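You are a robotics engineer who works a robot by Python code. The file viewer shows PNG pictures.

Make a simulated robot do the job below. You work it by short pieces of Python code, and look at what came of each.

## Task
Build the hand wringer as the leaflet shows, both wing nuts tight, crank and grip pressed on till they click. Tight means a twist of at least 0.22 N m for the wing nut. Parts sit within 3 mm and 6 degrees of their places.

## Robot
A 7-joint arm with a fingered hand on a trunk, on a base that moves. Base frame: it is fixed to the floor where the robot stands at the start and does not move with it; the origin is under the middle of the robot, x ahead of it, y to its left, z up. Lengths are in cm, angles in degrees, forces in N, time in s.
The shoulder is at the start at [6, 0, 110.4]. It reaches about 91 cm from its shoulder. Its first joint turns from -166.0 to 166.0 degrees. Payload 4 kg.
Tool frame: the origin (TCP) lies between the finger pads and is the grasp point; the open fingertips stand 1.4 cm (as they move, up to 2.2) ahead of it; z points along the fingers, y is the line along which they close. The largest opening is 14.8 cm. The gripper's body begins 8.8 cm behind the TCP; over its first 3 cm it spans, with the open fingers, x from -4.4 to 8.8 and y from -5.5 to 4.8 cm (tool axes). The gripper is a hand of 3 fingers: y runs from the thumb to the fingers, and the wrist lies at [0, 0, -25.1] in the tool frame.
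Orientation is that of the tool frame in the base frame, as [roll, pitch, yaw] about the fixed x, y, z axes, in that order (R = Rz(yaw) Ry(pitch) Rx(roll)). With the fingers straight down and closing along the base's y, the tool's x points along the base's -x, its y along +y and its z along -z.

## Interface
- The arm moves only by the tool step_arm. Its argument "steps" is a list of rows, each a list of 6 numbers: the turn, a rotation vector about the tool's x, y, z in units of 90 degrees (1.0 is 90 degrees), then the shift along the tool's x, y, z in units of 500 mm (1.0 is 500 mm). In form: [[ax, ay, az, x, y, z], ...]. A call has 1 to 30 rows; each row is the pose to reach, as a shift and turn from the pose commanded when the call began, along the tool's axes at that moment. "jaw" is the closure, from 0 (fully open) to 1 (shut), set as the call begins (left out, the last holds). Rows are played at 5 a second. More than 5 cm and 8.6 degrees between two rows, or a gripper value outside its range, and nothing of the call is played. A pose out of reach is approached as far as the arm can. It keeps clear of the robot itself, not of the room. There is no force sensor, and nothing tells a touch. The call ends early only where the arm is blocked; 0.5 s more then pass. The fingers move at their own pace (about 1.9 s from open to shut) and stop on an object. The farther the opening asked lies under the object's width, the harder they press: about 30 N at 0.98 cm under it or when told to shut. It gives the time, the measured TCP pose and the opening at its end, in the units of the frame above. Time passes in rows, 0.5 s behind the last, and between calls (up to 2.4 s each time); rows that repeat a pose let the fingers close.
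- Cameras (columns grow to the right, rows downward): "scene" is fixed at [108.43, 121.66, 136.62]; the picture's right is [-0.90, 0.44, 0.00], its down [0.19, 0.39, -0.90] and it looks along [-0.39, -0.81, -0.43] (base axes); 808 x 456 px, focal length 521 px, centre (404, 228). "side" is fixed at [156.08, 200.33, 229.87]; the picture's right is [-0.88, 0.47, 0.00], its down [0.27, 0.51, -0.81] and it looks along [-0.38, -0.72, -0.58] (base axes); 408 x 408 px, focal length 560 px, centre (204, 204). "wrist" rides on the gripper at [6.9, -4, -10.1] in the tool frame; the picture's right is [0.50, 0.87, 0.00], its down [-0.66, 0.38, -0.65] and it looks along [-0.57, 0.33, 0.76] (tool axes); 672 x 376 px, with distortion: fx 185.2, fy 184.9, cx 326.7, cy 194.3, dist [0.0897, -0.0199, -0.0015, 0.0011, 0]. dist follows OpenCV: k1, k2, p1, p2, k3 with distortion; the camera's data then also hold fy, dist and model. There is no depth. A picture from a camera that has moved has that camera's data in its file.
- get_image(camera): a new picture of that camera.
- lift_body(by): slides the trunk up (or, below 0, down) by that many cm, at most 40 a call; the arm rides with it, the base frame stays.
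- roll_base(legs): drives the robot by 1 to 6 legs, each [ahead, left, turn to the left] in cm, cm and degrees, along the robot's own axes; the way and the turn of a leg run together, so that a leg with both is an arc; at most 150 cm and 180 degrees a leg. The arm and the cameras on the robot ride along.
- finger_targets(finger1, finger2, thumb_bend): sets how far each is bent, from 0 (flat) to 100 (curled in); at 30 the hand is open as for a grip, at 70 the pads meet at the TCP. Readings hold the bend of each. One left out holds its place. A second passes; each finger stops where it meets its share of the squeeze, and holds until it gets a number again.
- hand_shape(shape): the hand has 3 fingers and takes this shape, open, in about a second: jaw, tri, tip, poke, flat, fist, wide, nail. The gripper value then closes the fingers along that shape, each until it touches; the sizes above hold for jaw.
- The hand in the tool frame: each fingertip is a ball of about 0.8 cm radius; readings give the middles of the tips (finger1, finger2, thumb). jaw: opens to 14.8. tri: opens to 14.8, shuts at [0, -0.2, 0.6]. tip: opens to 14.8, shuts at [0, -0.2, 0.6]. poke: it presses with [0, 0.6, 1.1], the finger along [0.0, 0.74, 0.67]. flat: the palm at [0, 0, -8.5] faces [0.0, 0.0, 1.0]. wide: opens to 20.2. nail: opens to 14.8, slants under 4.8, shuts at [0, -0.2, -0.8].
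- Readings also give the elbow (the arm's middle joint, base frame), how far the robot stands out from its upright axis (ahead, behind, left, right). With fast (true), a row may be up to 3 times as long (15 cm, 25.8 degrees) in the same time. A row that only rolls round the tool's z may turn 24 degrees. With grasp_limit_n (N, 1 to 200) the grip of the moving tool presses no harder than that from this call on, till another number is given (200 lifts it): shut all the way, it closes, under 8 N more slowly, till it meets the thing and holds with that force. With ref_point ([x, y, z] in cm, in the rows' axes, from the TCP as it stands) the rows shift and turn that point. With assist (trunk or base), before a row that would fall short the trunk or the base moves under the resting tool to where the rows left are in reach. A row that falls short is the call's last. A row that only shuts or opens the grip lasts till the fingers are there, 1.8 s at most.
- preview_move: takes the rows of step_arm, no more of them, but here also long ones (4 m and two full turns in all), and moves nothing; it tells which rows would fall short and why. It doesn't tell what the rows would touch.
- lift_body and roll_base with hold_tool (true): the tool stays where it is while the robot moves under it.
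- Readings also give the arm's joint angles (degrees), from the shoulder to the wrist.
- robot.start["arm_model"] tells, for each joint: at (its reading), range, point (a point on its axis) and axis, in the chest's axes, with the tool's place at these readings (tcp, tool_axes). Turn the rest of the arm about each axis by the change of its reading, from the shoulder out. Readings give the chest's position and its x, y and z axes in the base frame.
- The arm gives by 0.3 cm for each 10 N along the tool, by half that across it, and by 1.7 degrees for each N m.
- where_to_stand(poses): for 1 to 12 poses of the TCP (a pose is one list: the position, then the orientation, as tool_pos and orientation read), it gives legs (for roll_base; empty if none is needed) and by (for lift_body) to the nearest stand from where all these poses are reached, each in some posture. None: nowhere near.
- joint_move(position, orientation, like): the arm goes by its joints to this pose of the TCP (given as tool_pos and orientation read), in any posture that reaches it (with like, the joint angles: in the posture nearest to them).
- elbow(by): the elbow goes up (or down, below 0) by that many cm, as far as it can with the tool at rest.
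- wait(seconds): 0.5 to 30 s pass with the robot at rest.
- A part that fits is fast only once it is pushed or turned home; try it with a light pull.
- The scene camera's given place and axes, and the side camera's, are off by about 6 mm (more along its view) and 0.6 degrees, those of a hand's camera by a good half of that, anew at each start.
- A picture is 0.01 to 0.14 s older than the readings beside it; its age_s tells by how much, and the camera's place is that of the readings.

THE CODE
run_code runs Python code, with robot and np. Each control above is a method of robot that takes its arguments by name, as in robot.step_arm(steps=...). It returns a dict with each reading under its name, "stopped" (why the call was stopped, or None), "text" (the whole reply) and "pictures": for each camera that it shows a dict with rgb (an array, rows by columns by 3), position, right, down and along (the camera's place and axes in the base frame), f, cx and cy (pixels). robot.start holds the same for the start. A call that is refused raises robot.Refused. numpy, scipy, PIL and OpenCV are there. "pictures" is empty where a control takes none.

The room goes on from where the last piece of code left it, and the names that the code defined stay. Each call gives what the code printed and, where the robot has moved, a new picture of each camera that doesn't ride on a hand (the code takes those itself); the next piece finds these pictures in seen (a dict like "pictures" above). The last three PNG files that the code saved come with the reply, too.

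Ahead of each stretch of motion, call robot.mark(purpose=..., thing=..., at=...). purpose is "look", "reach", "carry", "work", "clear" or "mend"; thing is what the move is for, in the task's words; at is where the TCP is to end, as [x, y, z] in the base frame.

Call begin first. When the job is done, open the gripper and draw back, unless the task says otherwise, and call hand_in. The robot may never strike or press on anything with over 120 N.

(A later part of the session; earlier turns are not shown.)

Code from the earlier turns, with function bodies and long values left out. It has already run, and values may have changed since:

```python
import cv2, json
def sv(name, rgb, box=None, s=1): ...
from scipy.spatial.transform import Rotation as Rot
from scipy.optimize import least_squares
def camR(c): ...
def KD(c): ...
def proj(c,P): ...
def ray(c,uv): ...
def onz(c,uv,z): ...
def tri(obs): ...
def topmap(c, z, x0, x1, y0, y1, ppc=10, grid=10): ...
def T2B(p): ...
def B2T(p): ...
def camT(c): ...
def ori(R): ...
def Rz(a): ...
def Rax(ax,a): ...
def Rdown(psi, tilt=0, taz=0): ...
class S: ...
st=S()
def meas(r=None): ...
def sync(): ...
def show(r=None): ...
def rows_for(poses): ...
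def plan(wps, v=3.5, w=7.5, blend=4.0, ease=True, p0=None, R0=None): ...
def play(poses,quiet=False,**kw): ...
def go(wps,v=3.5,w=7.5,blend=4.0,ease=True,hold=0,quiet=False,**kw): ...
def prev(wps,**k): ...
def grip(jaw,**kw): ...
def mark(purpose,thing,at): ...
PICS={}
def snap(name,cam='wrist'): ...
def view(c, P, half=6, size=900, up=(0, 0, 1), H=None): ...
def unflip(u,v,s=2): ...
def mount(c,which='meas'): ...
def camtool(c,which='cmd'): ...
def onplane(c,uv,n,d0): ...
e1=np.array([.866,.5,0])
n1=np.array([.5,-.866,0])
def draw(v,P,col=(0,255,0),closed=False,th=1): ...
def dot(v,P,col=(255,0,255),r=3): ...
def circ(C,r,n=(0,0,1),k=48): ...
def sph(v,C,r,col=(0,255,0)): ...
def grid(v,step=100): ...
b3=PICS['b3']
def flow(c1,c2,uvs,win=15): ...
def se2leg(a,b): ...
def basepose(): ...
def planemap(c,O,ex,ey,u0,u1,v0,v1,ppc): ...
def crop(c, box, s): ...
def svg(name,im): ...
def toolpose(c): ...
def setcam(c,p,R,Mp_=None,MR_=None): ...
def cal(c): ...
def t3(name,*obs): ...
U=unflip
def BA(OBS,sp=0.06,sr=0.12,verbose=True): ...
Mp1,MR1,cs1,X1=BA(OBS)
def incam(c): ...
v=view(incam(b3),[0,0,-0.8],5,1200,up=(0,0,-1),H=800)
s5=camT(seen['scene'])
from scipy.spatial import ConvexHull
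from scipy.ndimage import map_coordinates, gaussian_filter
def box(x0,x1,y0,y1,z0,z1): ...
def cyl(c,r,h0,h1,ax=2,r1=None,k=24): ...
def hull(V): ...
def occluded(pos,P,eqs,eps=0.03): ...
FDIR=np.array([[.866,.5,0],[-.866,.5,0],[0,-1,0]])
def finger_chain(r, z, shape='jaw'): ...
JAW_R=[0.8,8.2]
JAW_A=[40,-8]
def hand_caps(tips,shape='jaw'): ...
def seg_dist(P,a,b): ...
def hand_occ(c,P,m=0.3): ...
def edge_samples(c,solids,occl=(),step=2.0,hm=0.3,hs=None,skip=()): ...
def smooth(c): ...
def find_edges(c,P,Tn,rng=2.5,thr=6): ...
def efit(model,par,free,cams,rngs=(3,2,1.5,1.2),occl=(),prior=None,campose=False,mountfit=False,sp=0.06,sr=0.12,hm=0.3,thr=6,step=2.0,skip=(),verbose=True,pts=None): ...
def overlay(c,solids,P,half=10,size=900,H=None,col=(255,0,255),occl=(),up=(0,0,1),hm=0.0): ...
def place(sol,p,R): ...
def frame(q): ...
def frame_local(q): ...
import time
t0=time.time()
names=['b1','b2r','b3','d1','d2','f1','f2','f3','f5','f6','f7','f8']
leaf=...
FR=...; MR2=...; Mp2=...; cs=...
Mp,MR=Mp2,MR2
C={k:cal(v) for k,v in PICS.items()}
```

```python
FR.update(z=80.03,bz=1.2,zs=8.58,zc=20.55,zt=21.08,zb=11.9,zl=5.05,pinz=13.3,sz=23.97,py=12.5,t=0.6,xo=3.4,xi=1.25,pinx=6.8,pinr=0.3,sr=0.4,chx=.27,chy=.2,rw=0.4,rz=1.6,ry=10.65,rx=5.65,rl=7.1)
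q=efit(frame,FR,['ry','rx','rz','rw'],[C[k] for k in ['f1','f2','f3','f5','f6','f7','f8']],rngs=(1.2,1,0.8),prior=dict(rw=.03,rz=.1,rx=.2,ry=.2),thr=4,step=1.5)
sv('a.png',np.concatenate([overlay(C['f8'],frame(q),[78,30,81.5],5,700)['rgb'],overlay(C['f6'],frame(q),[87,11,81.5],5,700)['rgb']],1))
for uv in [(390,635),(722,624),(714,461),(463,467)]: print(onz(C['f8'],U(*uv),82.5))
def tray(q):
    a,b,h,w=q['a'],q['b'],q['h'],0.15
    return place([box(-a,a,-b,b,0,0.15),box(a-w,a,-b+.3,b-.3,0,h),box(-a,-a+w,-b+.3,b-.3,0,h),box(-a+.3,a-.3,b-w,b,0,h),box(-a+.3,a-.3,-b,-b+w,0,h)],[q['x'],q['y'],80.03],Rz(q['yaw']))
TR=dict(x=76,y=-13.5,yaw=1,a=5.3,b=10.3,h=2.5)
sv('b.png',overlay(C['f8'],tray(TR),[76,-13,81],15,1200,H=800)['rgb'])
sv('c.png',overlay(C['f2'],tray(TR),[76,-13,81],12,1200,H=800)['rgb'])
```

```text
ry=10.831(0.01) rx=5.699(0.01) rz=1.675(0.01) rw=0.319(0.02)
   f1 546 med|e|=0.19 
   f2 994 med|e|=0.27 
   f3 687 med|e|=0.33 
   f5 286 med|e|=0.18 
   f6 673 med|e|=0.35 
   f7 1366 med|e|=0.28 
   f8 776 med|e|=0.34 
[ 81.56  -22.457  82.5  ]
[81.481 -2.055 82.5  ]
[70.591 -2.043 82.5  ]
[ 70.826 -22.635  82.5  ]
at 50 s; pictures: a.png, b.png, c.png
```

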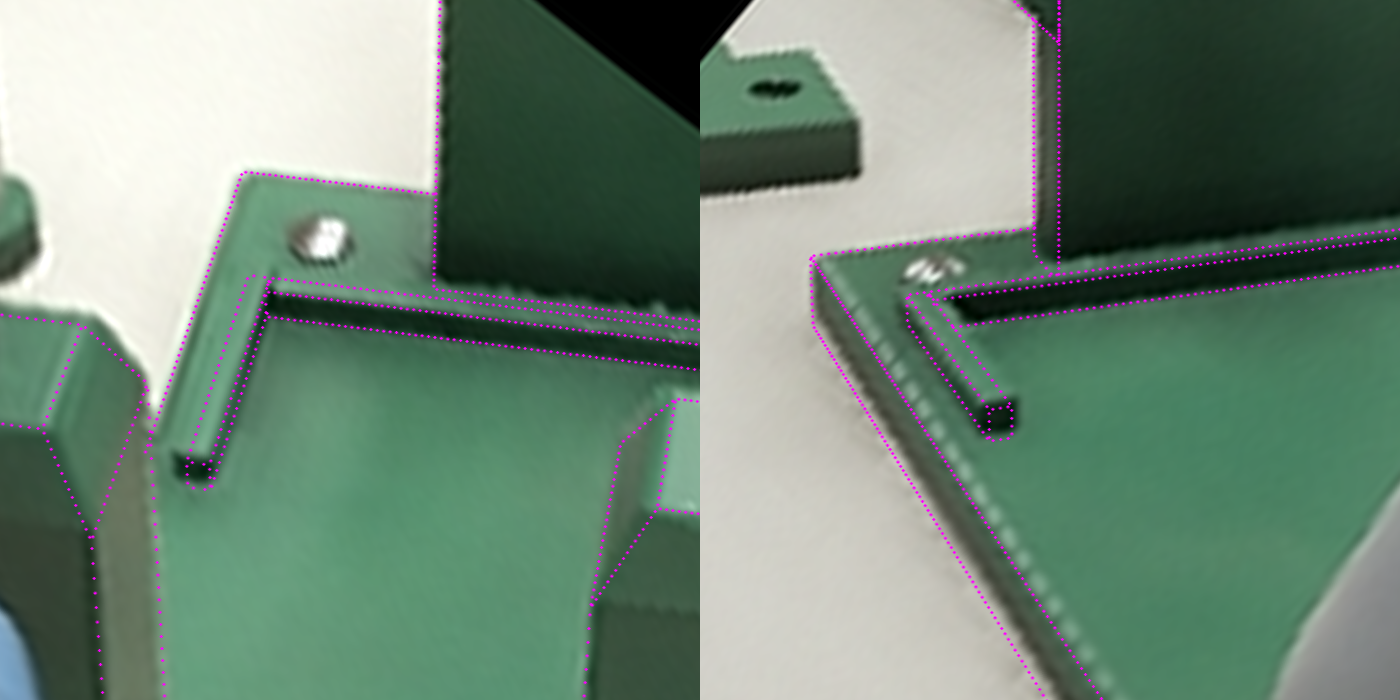

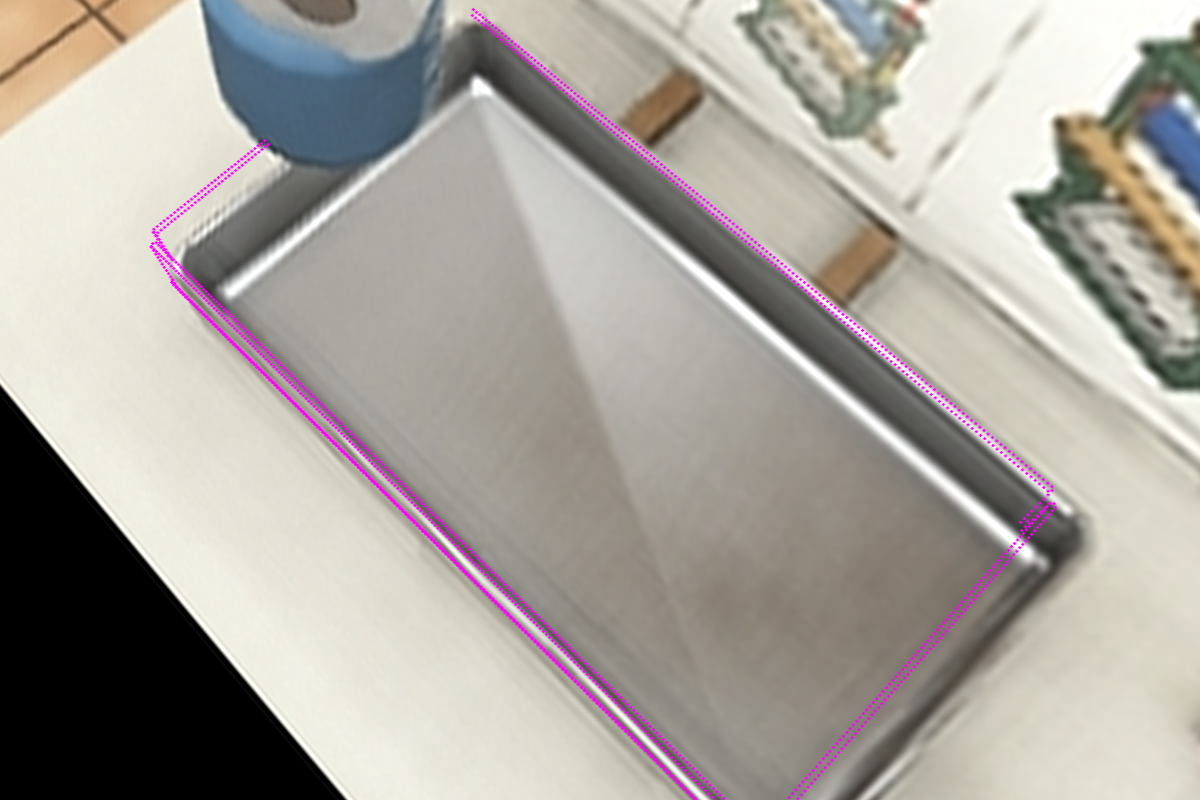

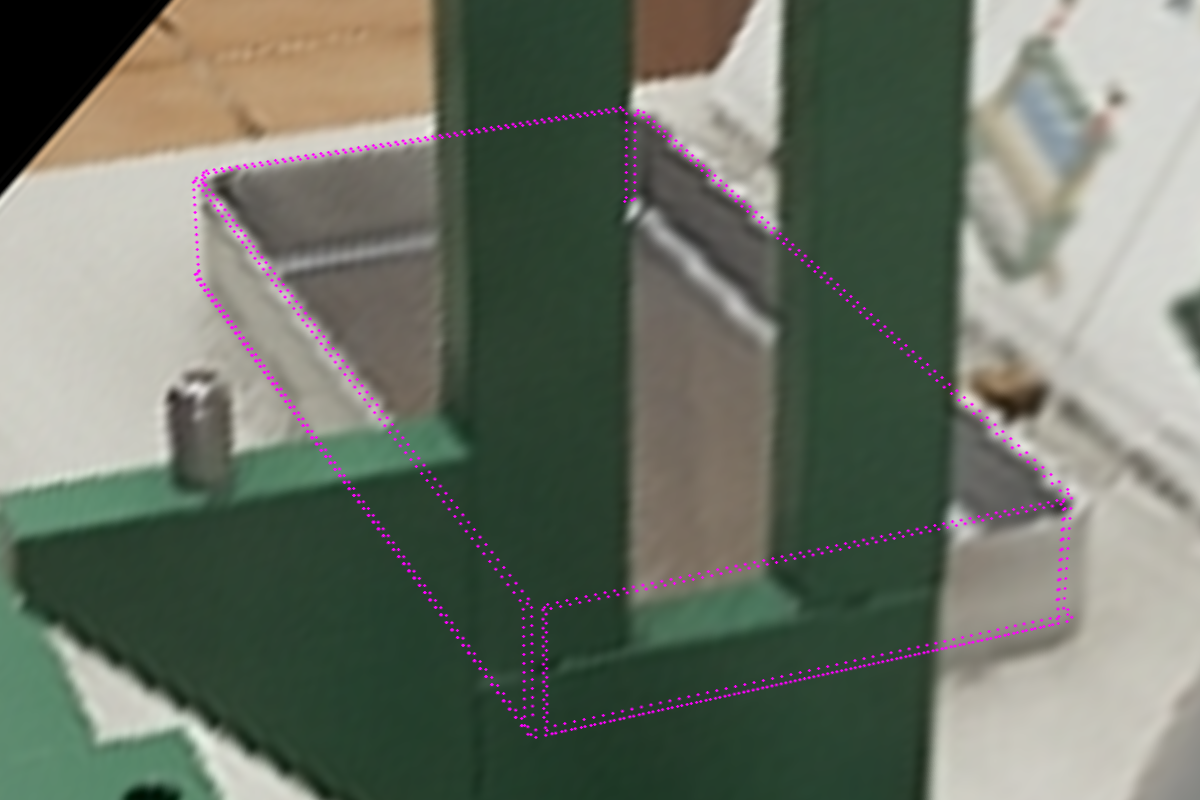

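```python
FR.update(ry=10.8,rx=5.75,rz=1.7,rw=0.45,rl=7.2)
def rrect(a,b,r,z0,z1):
    pts=[]
    for sx,sy,a0 in ((1,1,0),(-1,1,90),(-1,-1,180),(1,-1,270)):
        for t in np.radians(a0+np.array([0,22.5,45,67.5,90])): pts.append([sx*(a-r)+r*np.cos(t),sy*(b-r)+r*np.sin(t)])
    return np.array([[x,y,z] for x,y in pts for z in (z0,z1)])
def pose6(q): return np.array([q['x'],q['y'],q['z']]),Rz(q['yaw'])@Rax([0,1,0],q.get('ry_',0))@Rax([1,0,0],q.get('rx_',0))
def tray_local(q): return [rrect(q['a'],q['b'],0.6,0,q['h'])]
def tray(q): return place(tray_local(q),*pose6(q))
TR=dict(x=76.1,y=-12.3,z=80.03,yaw=0.6,a=5.5,b=10.5,h=2.5)
focc=[hull(v)[0] for v in frame(FR)+leaf]
TR=efit(tray,TR,['x','y','yaw','a','b','h'],[C[k] for k in ['f8','f7','f2','d1','d2','b8']],rngs=(2,1.5,1),occl=focc,prior=dict(h=.2,a=.2,b=.2),thr=5)
sv('a.png',topmap(overlay(C['f8'],tray(TR),[76,-13,81],18,1500),82.53,66,86,-27,2,40,0))
# world model for clearance checks
WORLD=dict(frame=frame(FR),leaflet=leaf+[box(47,66,-27,13.2,80,80.4),box(49,66,6,7,80,98)],tray=tray(TR),
  bridge=[box(86.9,93.9,-28.3,0,80,81.4)],board=[box(44.7,73.2,22.6,27.8,80,82.1)],grip=[cyl((62.1,17.8),1.2,80,86)],
  spr1=[cyl((54.1,31.6),1,80,82.7)],spr2=[cyl((69,19.05),1,80,82.7)],crank=[box(63,74.5,32,36.5,80,82.4),cyl((73.2,33.3),.5,80,84.2)],
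  white=[cyl((57.6,83),2.5,39.8,60.5,ax=1),cyl((57.6,83),.5,36.8,66,ax=1)],blue=[cyl((49.2,83),2.5,39.8,60.5,ax=1),cyl((49.2,83),.5,36.5,63.5,ax=1)],
  cradle=[box(45,62,37,38.3,80,83.3),box(45,62,61.5,63,80,83.3)],sticks=[box(63.5,70.5,43.4,44.6,80,81),box(63.5,70.5,61.3,62.5,80,81),box(66,70,-10.2,-9,80,81),box(66,70,-16,-14.8,80,81)],
  blk1=[cyl((92,52.3),2.3,80,82.4)],blk2=[cyl((67,42),2.3,80,82.4)],yel1=[cyl((81.3,48.3),2.3,80,84.8)],yel2=[cyl((49.7,16.8),2.3,80,84.8)],
  org1=[cyl((77.5,54.5),2.3,80,83.3)],org2=[cyl((71.3,5.4),2.3,80,83.3)],nut1=[cyl((70.5,51.3),2.2,80,82.2)],nut2=[cyl((71.8,14.4),2.2,80,82.2)],
  table=[box(43,97.5,-31.3,71.3,77,79.97)])
def tips_for(opening,shape='jaw'):
    r=opening/2+0.8
    z=0.6 if r<=8.3 else np.interp(r,[8.3,10.9],[0.6,-1.2])
    if shape=='nail': z=np.interp(opening,[4.8,7],[-0.8,0.6])
    return FDIR*r+[0,0,z]
def body_spheres(tips,shape='jaw'):
    S_=[]
    for i,(a,b,r) in enumerate(hand_caps(tips,shape)):
        nm=['f1','f2','thumb'][i//4]+['prox','knuckle','mid','distal'][i%4]
        if i%4==3: r=0.85
        for s in np.linspace(0,1,1 if i%4==1 else 5): S_.append((a+(b-a)*s,r,nm))
    for e in FDIR: S_+=[(e*3.1+[0,0,-10.4],1.9,'palm'),(e*2.2+[0,0,-12.5],2.2,'palm')]
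    for t in np.radians(np.arange(0,360,60)): S_.append((np.array([2.3*np.cos(t),2.3*np.sin(t),-10.3]),1.7,'palm'))
    S_+=[(np.array([0,0,z]),r,'wrist') for z,r in ((-14,3.6),(-17,3.4),(-20,4.1),(-22.5,4.2),(-25.1,4.3))]
    S_+=[(np.array([7.35,-4.2,-10.8]),1.9,'camera'),(np.array([5,-2.9,-11]),0.9,'camera'),(np.array([6.3,-3.6,-13]),1.0,'camera')]
    return np.array([s[0] for s in S_]),np.array([s[1] for s in S_]),[s[2] for s in S_]
def shoulder():
    ax=B2T(st.last['chest axes'][0]); return B2T(st.last['chest position'])+6*ax
def arm_spheres(p,R,sw,sh=None):
    W=p+R@[0,0,-25.1]; Sh=shoulder() if sh is None else sh; d=np.linalg.norm(W-Sh); u=(W-Sh)/d; d=min(d,66.3)
    l=(33.86**2-32.55**2+d*d)/(2*d); h=np.sqrt(max(33.86**2-l*l,0)); n=np.array([0,0,1.])-u*u[2]; n/=np.linalg.norm(n)
    E=Sh+u*l+h*(Rax(u,sw)@n)
    return np.array([W+(E-W)*s for s in np.linspace(0,1,9)]+[Sh+(E-Sh)*s for s in np.linspace(.3,.9,4)]),np.r_[np.linspace(4.3,5,9),[5.3]*4]
def sdist(P,V):
    h=ConvexHull(V); d=(P@h.equations[:,:3].T+h.equations[:,3]).max(1)
    lo,hi=V.min(0),V.max(0); db=np.linalg.norm(np.maximum(np.maximum(lo-P,P-hi),0),axis=1)
    return np.where(d>0,np.maximum(d,db),d)
def check(poses,opening=None,shape='jaw',ignore=(),held=None,lim=1.5,tips=None,sh=None):
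    tips=tips if tips is not None else (tips_for(opening,shape) if opening is not None else np.array(st.last['fingertips']))
    Q,r,nm=body_spheres(tips,shape); ps=[]
    if held is not None:
        Q=np.r_[Q,held]; r=np.r_[r,np.zeros(len(held))]; nm=nm+['held']*len(held)
    for i,(p,R) in enumerate(poses):
        if i: ps+=[(poses[i-1][0]*(1-s)+p*s,R if s>.5 else poses[i-1][1]) for s in (.33,.66)]
        ps.append((p,R))
    P=[];Rr=[];N=[];I=[]
    for i,(p,R) in enumerate(ps):
        P.append(Q@R.T+p); Rr.append(r); N+=nm; I+=[i]*len(r)
        for sw in (-20,20):
            A,ra=arm_spheres(p,R,sw,sh); P.append(A); Rr.append(ra); N+=['arm']*len(ra); I+=[i]*len(ra)
    P=np.concatenate(P); Rr=np.concatenate(Rr); out=[]
    for k,sol in WORLD.items():
        if k in ignore: continue
        d=np.min([sdist(P,V) for V in sol],0)-Rr; j=d.argmin()
        if d[j]<lim: out.append('%s-%s %.2f at %s'%(k,N[j],d[j],ps[I[j]][0].round(1)))
    print('clearance:', '; '.join(out) if out else 'all over %.1f'%lim)
def surf(sol,step=0.7):
    P=[]
    for V in sol:
        for (a,b) in hull(V)[1]:
            n=max(2,int(np.linalg.norm(V[a]-V[b])/step)+1); P+=list(np.linspace(V[a],V[b],n))
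    return np.unique(np.round(np.array(P),2),axis=0)
ps=plan([([74,-12.3,92],Rdown(90.6)),([74,-12.3,82.2],None)])
check(ps,17.2,ignore=['tray']); prev([([74,-12.3,92],Rdown(90.6)),([74,-12.3,82.2],None)])
check([(st.p,st.R)],20.2)
```

```text
x=76.265(0.01) y=-12.369(0.02) yaw=0.603(0.07) a=5.217(0.01) b=10.231(0.02) h=2.857(0.02)
   f8 241 med|e|=0.26 
   f7 65 med|e|=0.28 
   f2 51 med|e|=0.43 
   d1 114 med|e|=0.11 
   d2 23 med|e|=0.23 
   b8 68 med|e|=0.16 
clearance: all over 1.5
every row is in reach
fingertips at the last pose, as now bent (base frame): [[72.8, -0.8, 81.7], [68.9, 12.8, 81.7], [82.7, 9.3, 81.6]]
clearance: all over 1.5
at 50 s; pictures: scene, side, a.png
```

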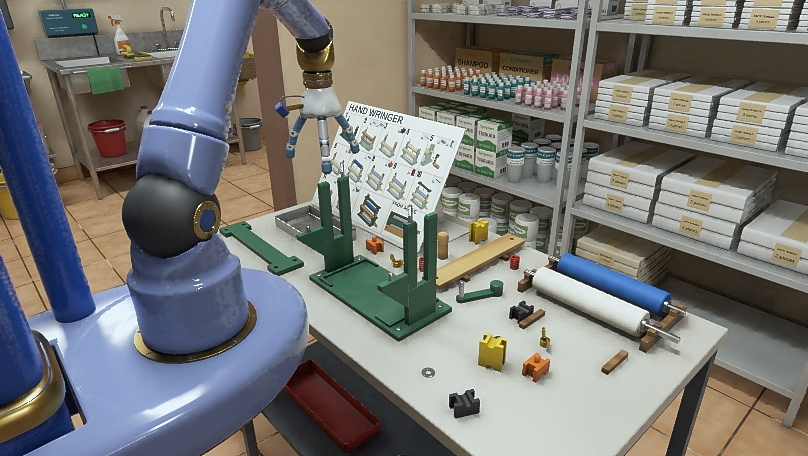

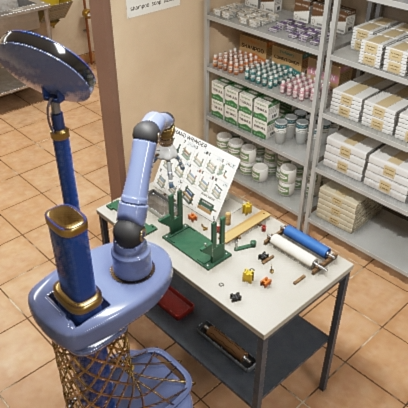

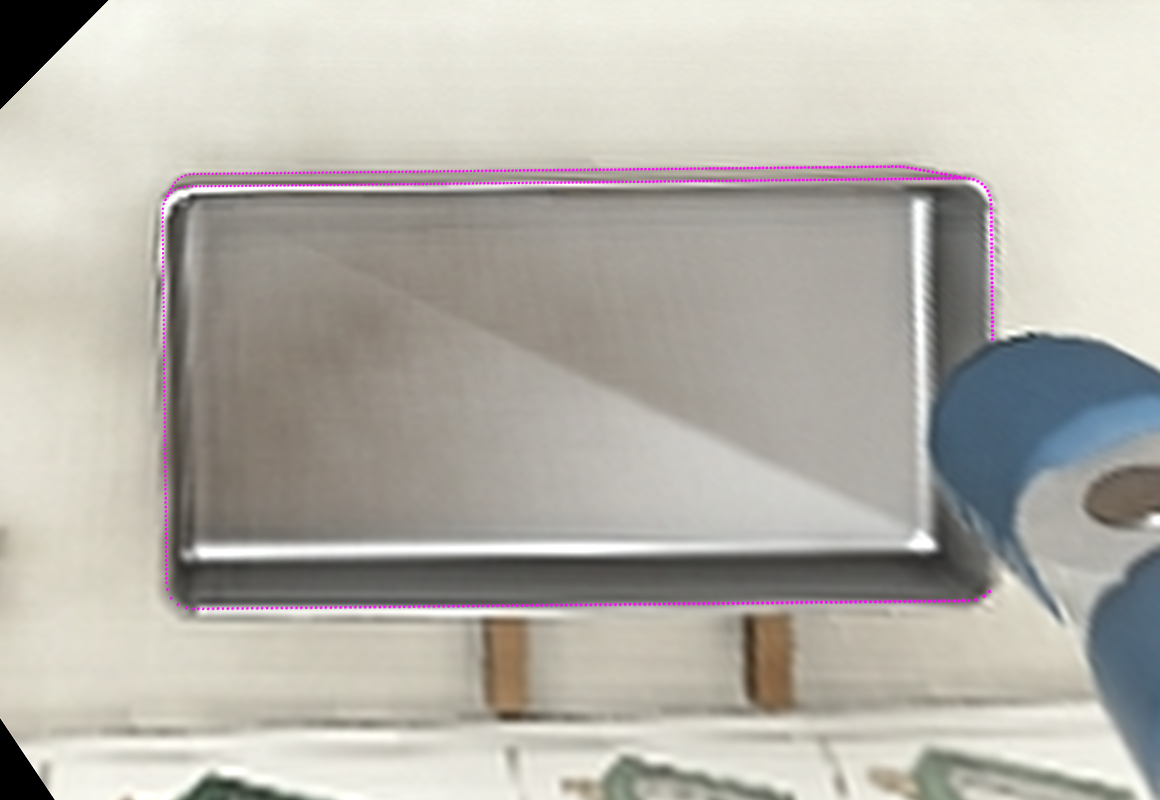

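```python
TR.update(a=5.5,b=10.5,h=2.8,x=76.2); WORLD['tray']=tray(TR)
mark('reach','drip tray',[74.05,-12.4,82.3])
go([([74.05,-12.4,90],Rdown(90.6))],v=3.0)
st.last=robot.hand_shape(shape='wide'); print(st.last['fingertips'],st.last['opening'])
def shot(name):
    C[name]=cal(snap(name)); return C[name]
c=shot('g1'); sv('a.png',c['rgb'][::-1,::-1],s=2)
sv('b.png',topmap(overlay(c,tray(TR),[76,-13,81],22,1500),82.83,66,86,-27,2,40,0))
```

```text
t=52.3 T-pos [ 74.12 -12.32  89.98] err [ 0.07  0.08 -0.02] rot err [0.1 0.2 0.2] open 14.76 bend [30.0, 30.0, 31.0] J [-42.5, 51.8, -2.7, 68.7, 2.3, 59.5, 38.8] stopped: None
[[9.5, 5.53, -1.07], [-9.36, 5.5, -1.1], [-0.05, -10.86, -1.28]] 20.17
at 53 s; pictures: scene, side, a.png, b.png
```

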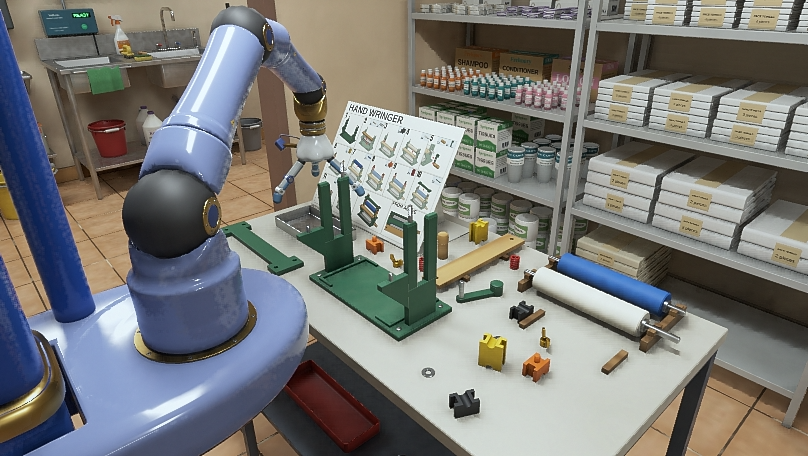

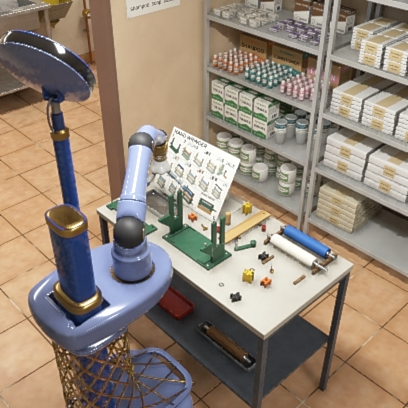

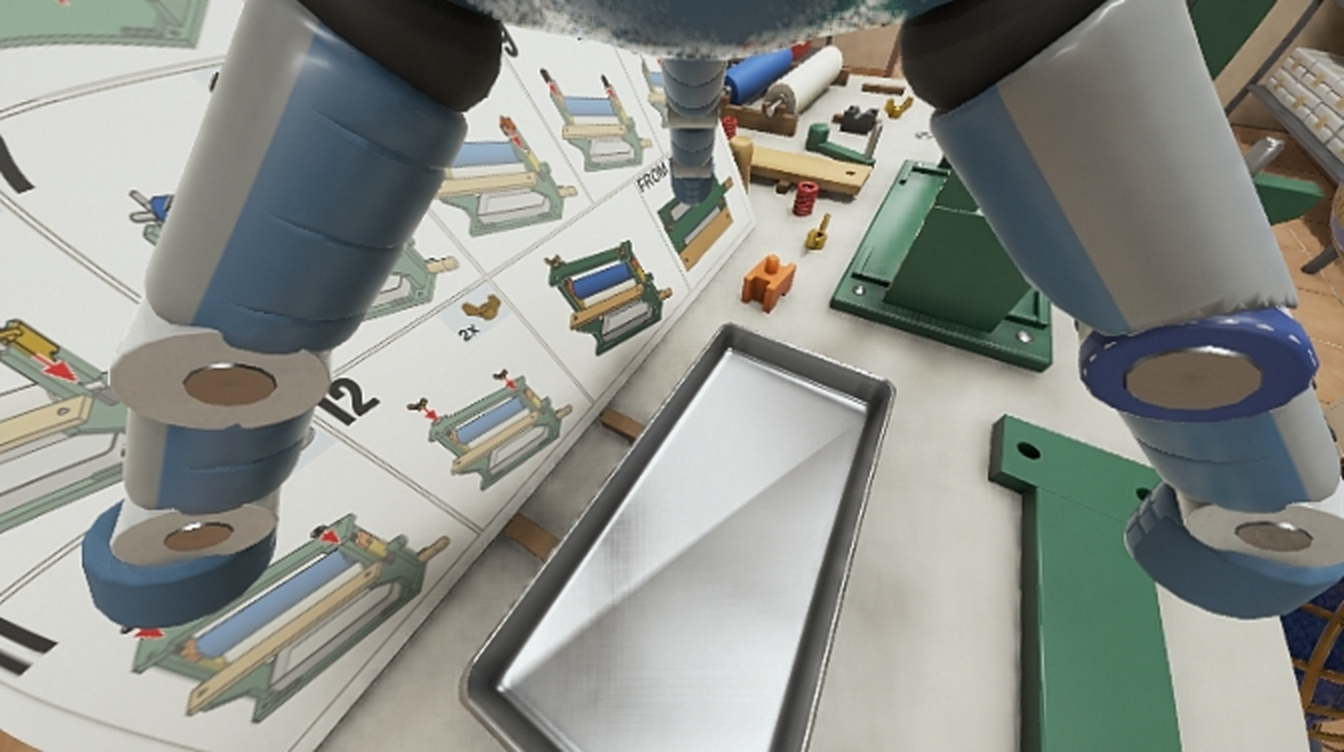

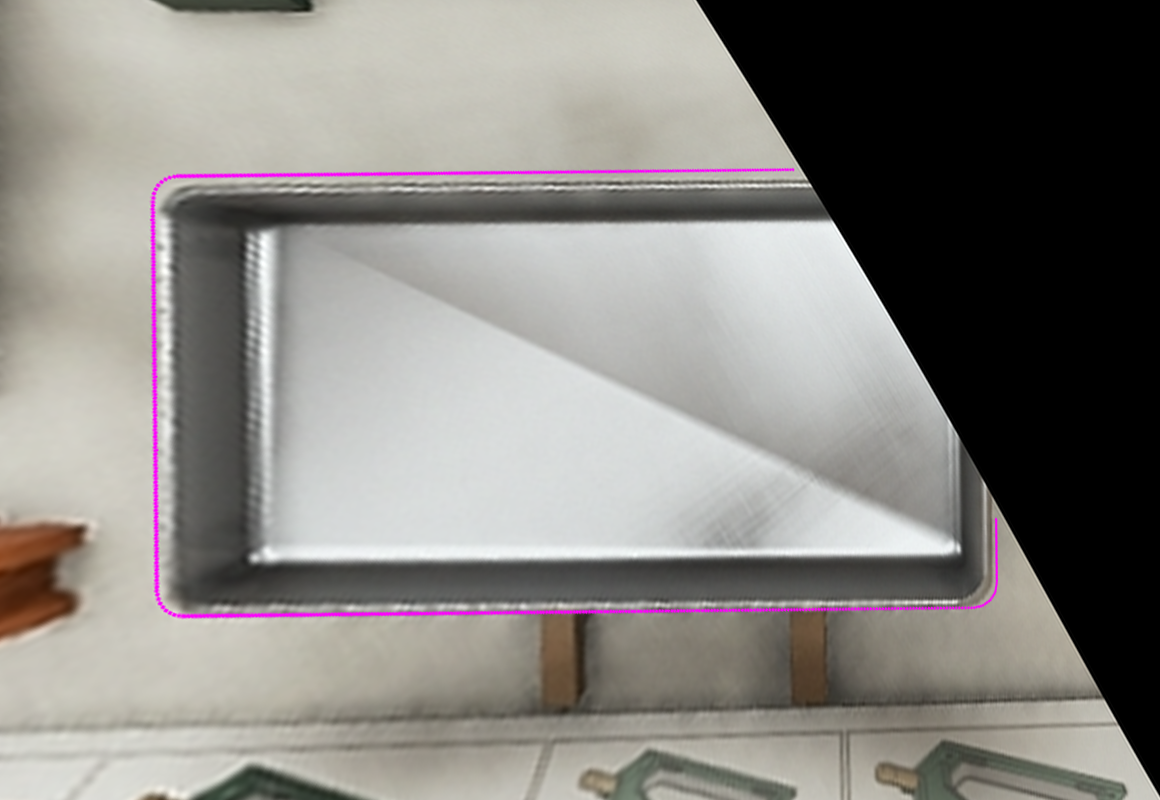

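```python
TR.update(h=2.5,x=76.08,y=-12.35)
TR=efit(tray,TR,['x','y','yaw','a','b'],[C['g1']],rngs=(1.2,0.8),prior=dict(a=.1,b=.1),thr=4)
sv('b.png',topmap(overlay(C['g1'],tray(TR),[76,-13,81],22,1500),82.53,66,86,-27,2,40,0))
go([([73.95,-12.35,82.2],None)],v=2.0,jaw=0.12)
print(st.last['fingertips'])
c=shot('g2')
play([(st.p,st.R)],jaw=0.5,grasp_limit_n=15)
print(st.last['fingertips'])
c=shot('g3'); sv('a.png',c['rgb'][::-1,::-1],s=2)
```

```text
x=76.089(0.01) y=-12.415(0.01) yaw=0.557(0.09) a=5.452(0.01) b=10.420(0.01)
   g1 226 med|e|=0.13 
t=54.6 T-pos [ 74.11 -12.21  82.39] err [0.16 0.14 0.19] rot err [0.1 0.1 0.3] open 17.89 bend [18.0, 18.0, 12.0] J [-42.2, 59.2, -2.4, 69.0, 2.5, 51.9, 38.6] stopped: None
[[8.3, 4.82, -0.45], [-8.42, 4.81, -0.4], [0.04, -9.63, -0.38]]
t=55.9 T-pos [ 74.14 -12.18  82.42] err [0.19 0.17 0.22] rot err [0.1 0.1 0.3] open 13.76 bend [37.0, 34.0, 31.0] J [-42.2, 59.2, -2.4, 69.0, 2.5, 51.9, 38.6] stopped: None
[[5.88, 3.56, 0.61], [-6.34, 3.79, 0.73], [-0.06, -8.52, 0.42]]
at 56 s; pictures: scene, side, b.png, a.png
```

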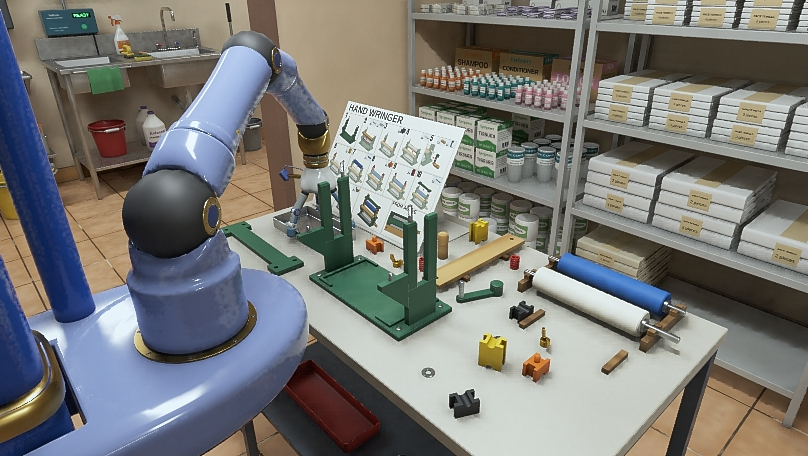

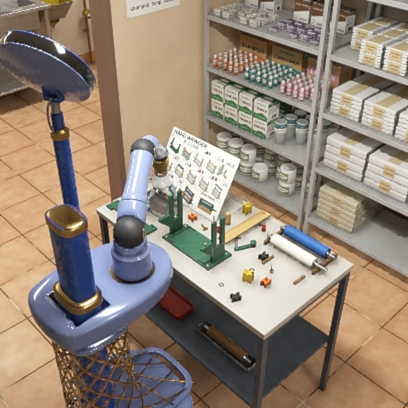

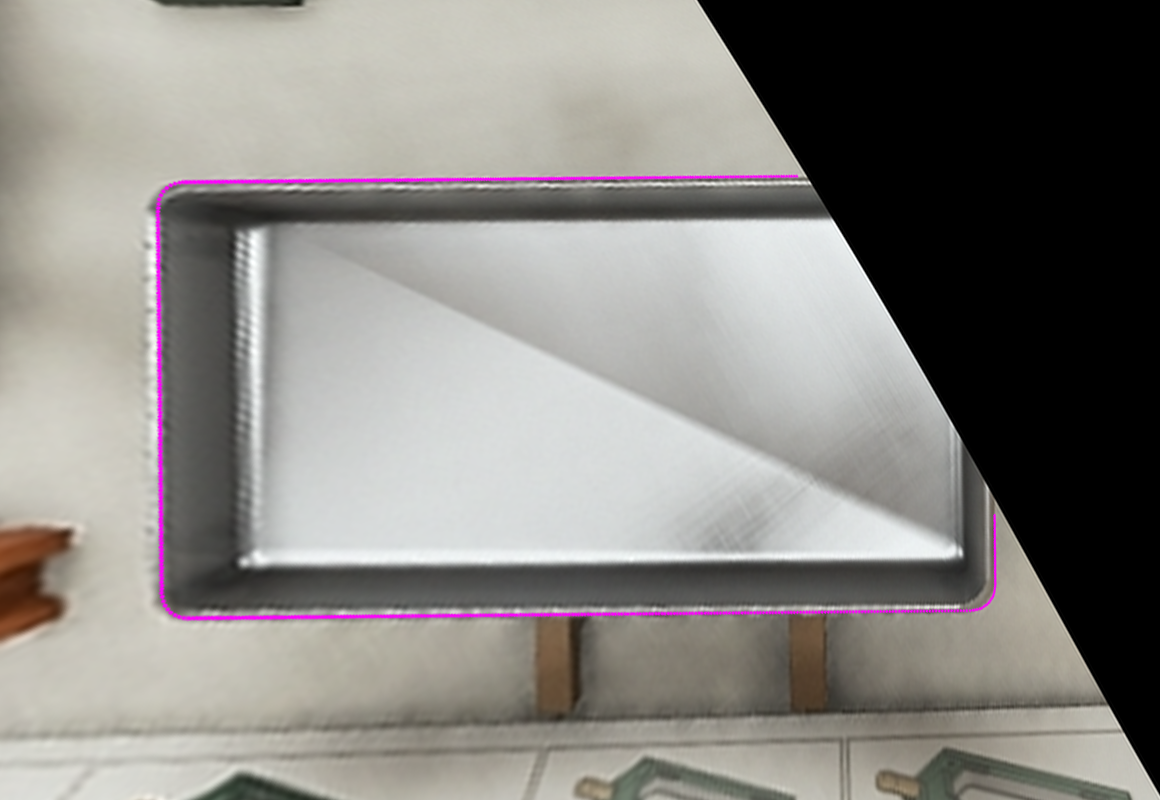

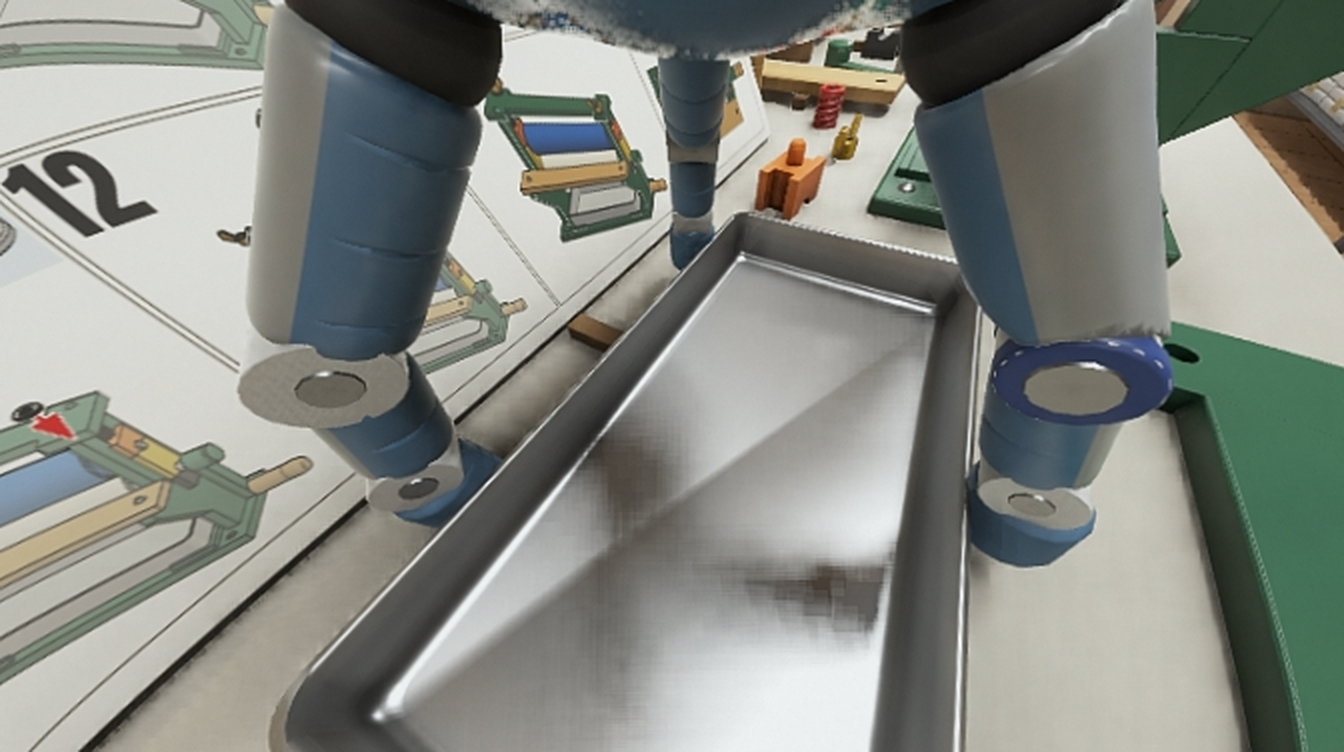

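```python
mark('carry','drip tray',[80.3,20,83.5])
go([([74.3,-12.3,90],None)],v=2.0)
print(st.last['fingertips'])
c=shot('g4'); sv('a.png',c['rgb'][::-1,::-1],s=2)
q=dict(TR); q.update(x=TR['x']+.35,z=87.8,rx_=0,ry_=0,a=5.47,b=10.47,y=-12.35)
q=efit(tray,q,['x','y','z','yaw','rx_','ry_'],[c],rngs=(4,3,2,1.2),prior=dict(z=.3),thr=4)
sv('b.png',overlay(c,tray(q),[76,-13,88],22,1200)['rgb'])
```

```text
t=57.8 T-pos [ 74.29 -12.18  90.  ] err [-0.01  0.12  0.  ] rot err [0.1 0.2 0.3] open 12.78 bend [43.0, 40.0, 32.0] J [-42.5, 51.4, -2.6, 69.3, 2.1, 59.2, 38.9] stopped: None
[[4.63, 3.27, 0.86], [-5.16, 3.23, 0.93], [0.02, -8.68, 0.35]]
x=76.568(0.01) y=-12.444(0.11) z=87.891(0.03) yaw=0.799(0.17) rx_=-1.156(0.25) ry_=-0.468(0.41)
   g4 127 med|e|=0.21
at 58 s; pictures: scene, side, a.png, b.png
```

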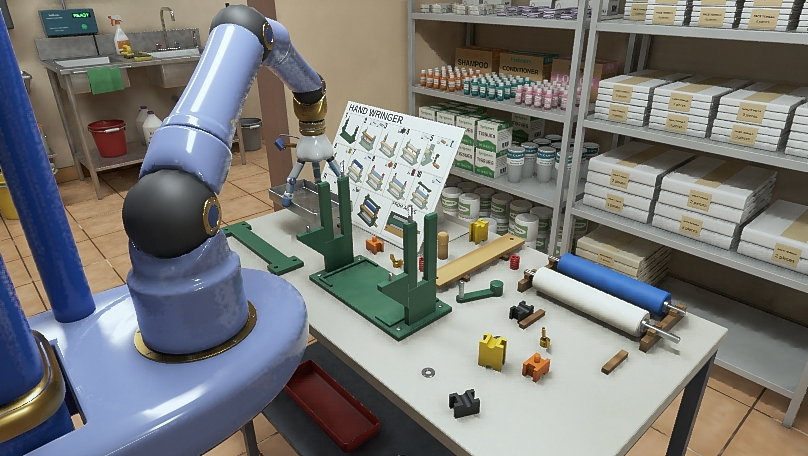

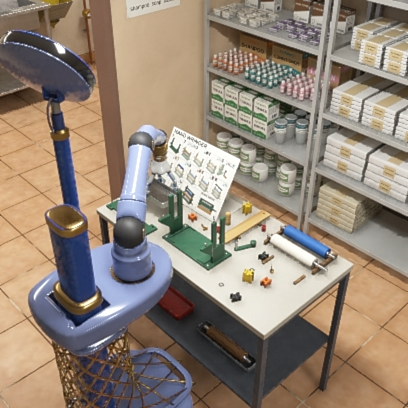

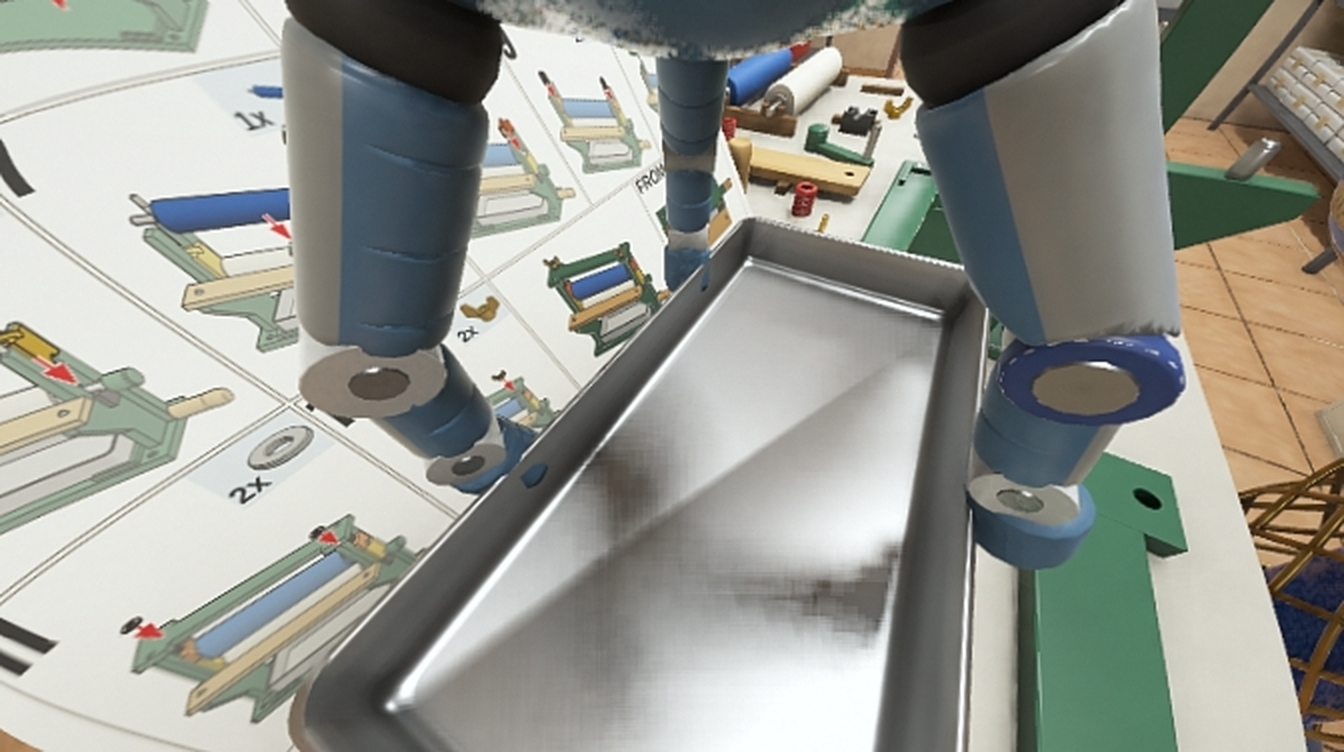

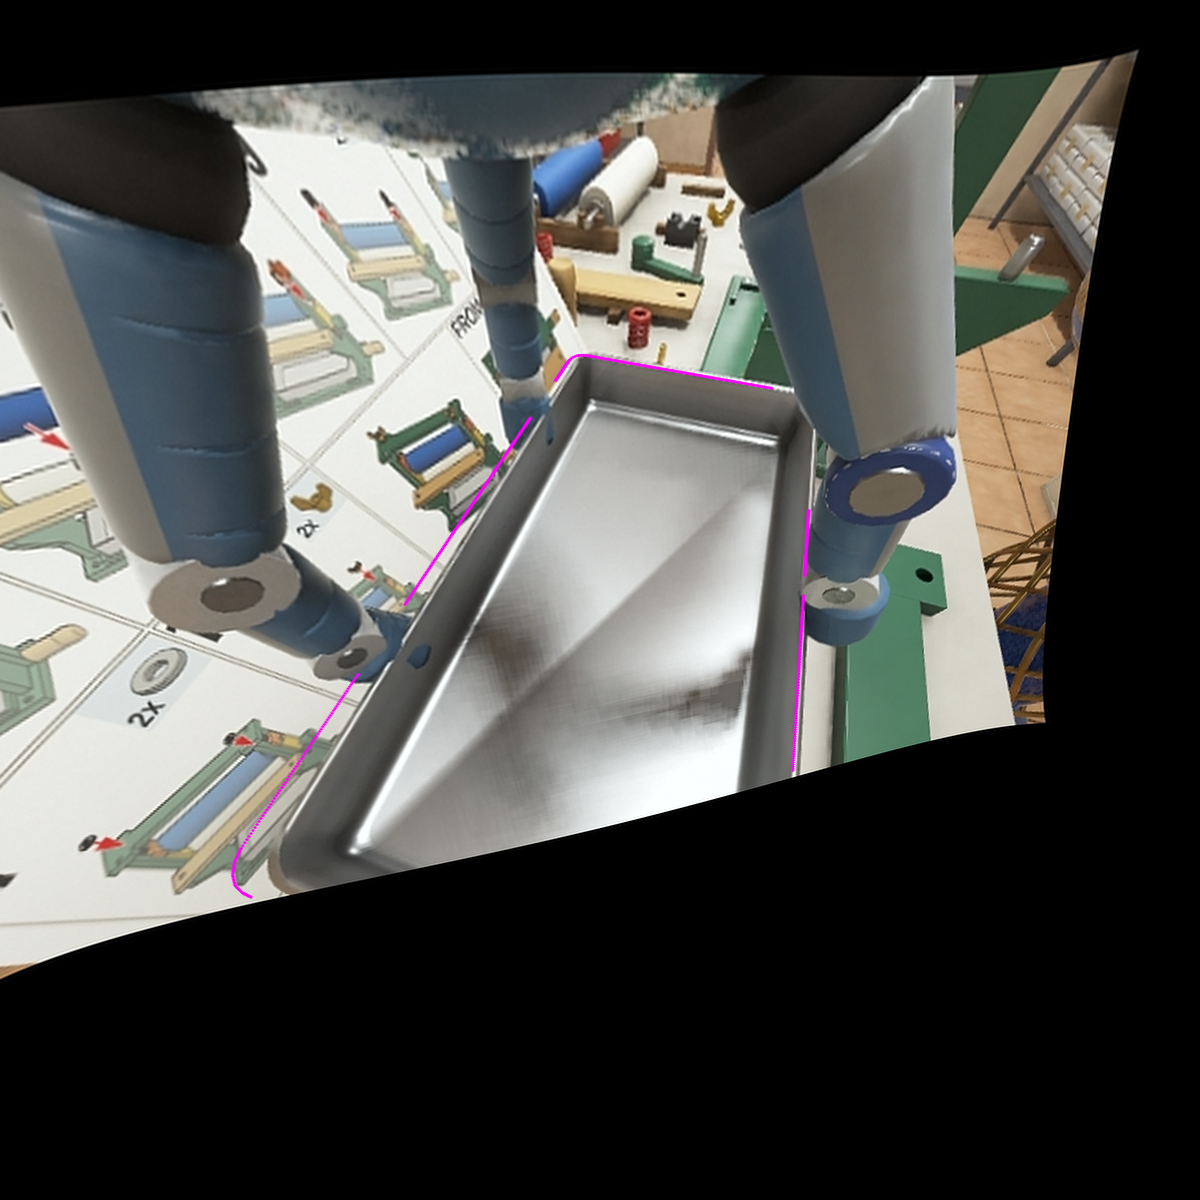

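```python
def tray_local(q):
    a,b,h,w=q['a'],q['b'],q['h'],q['w']
    return [box(a-w,a,-b+.6,b-.6,0,h),box(-a,-a+w,-b+.6,b-.6,0,h),box(-a+.6,a-.6,b-w,b,0,h),box(-a+.6,a-.6,-b,-b+w,0,h)]
TR.update(w=0.2,a=5.47,b=10.5,y=-12.35,rx_=0,ry_=0)
def fitpts(obs,p0,R0,sig=(1,1,1,10,10,10)):
    # obs: (camera, local point, pixel)
    def f(x):
        R=Rot.from_rotvec(np.radians(x[3:])).as_matrix()@R0
        return np.r_[np.concatenate([(proj(c,p0+x[:3]+R@np.array(L))-uv)/0.6 for c,L,uv in obs]),x/np.array(sig)]
    s=least_squares(f,np.zeros(6)); print('resid',(s.fun[:-6]*.6).round(1))
    return p0+s.x[:3],Rot.from_rotvec(np.radians(s.x[3:])).as_matrix()@R0
def q_from(p,R,q):
    e=Rot.from_matrix(R).as_euler('xyz',degrees=True); q=dict(q); q.update(x=p[0],y=p[1],z=p[2],rx_=e[0],ry_=e[1],yaw=e[2]); return q
p0,R0=pose6(TR)
L=[R0.T@(onz(C['g1'],U(*uv),80.35)-p0) for uv in [(733,351),(866,404),(505,686)]]; print(L)
p,R=fitpts([(C['g4'],l,U(*uv)) for l,uv in zip(L,[(749,262),(943,322),(398,703)])],p0+[.3,0,7.7],R0,(1,1,.5,3,3,3))
q=q_from(p,R,TR); print(q)
sv('a.png',overlay(C['g2'],tray(TR),[76,-13,81],22,1200,H=800)['rgb'])
q=efit(tray,q,['x','y','z','yaw','rx_','ry_'],[C['g4']],rngs=(2,1.5,1.2),prior=dict(z=.3),thr=4)
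sv('b.png',overlay(C['g4'],tray(q),[76,-13,88],22,1200,H=800)['rgb'])
```

```text
[array([-4.475, 10.099,  0.32 ]), array([ 4.527, 10.137,  0.32 ]), array([-4.608, -9.867,  0.32 ])]
resid [-0.6 -0.1  0.3  0.3  0.1 -0.1]
{'x': np.float64(76.3858044321817), 'y': np.float64(-13.059819517269775), 'z': np.float64(87.00140387613177), 'yaw': np.float64(-1.8893804573999338), 'a': 5.47, 'b': 10.5, 'h': 2.5, 'w': 0.2, 'rx_': np.float64(6.058949535990074), 'ry_': np.float64(-0.8471345390556754)}
x=76.461(0.01) y=-12.745(0.05) z=87.150(0.01) yaw=-0.845(0.23) rx_=4.408(0.28) ry_=-1.036(0.38)
   g4 287 med|e|=0.47
at 58 s; pictures: a.png, b.png
```

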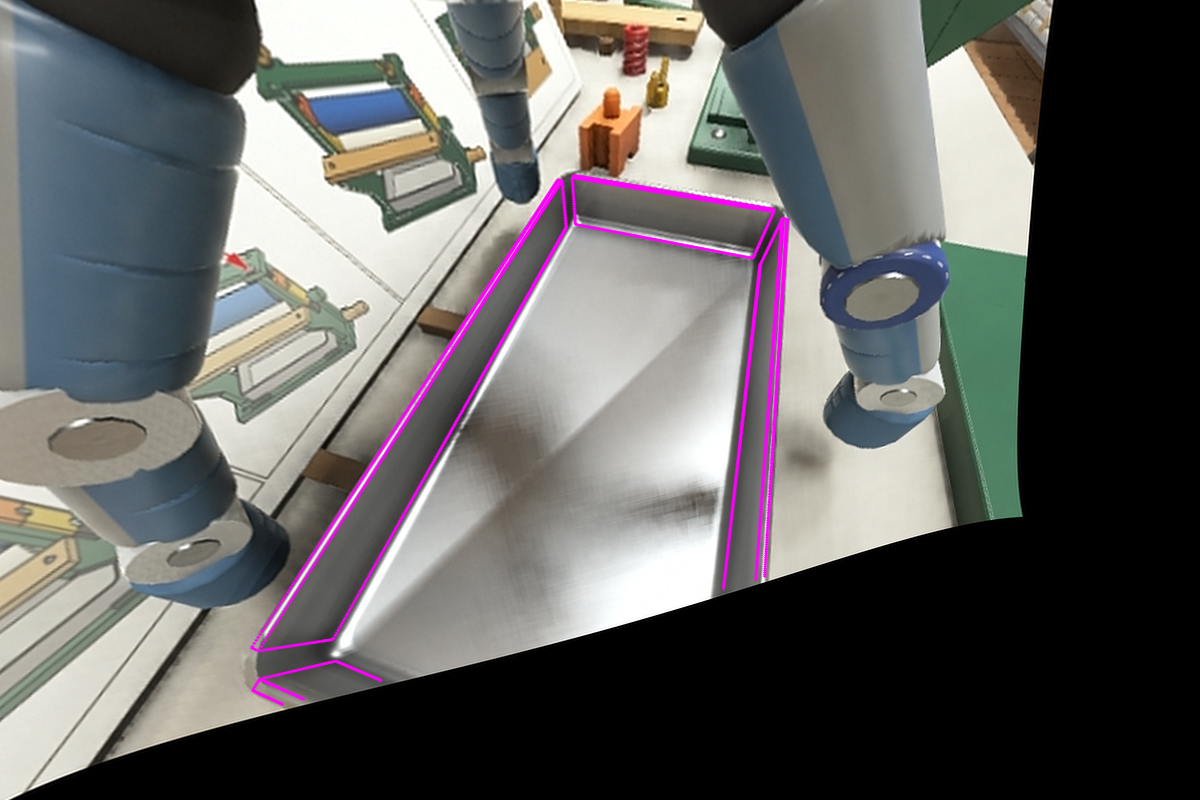

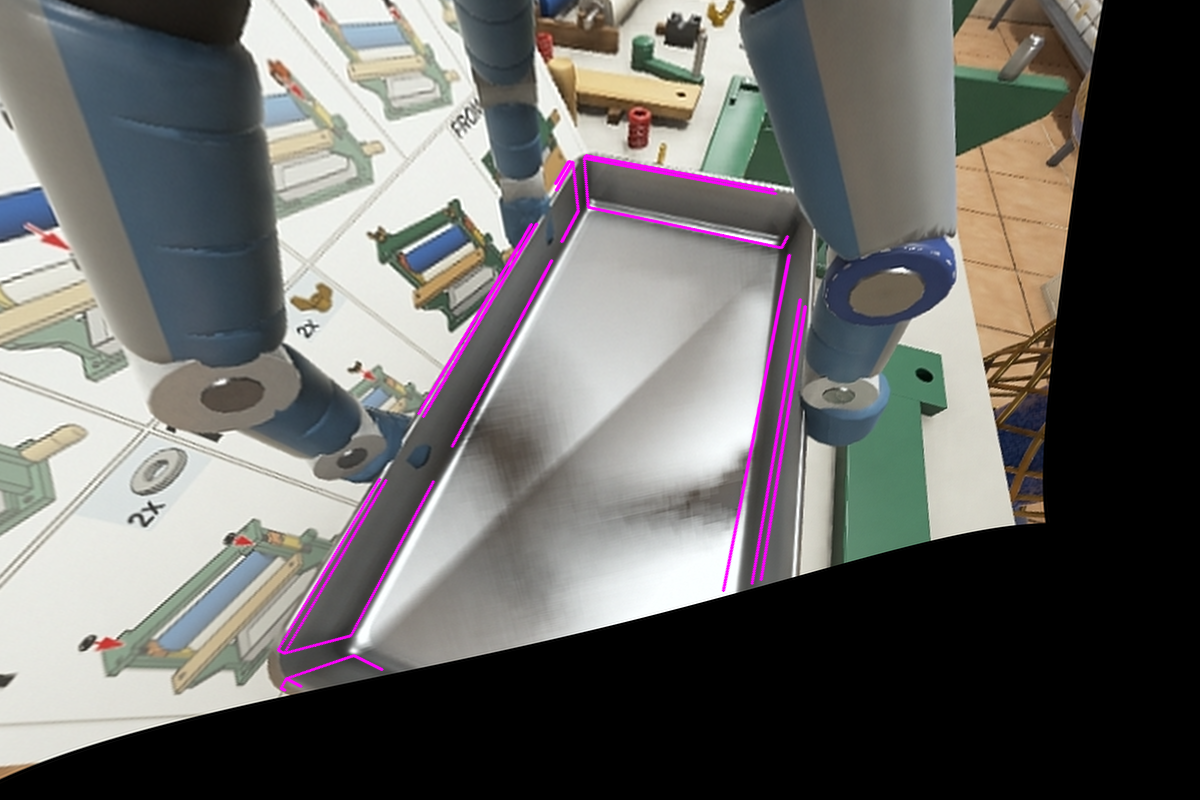

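```python
sv('a.png',topmap(C['g2'],82.53,68,85,-25,0,50,1)); sv('b.png',topmap(C['g4'],90.2,68,85,-25,0,50,1))
print(C['g2']['tool'][0],C['g4']['tool'][0])
```

```text
[ 74.138 -12.266  82.356] [ 74.265 -12.221  90.069]
at 58 s; pictures: a.png, b.png
```

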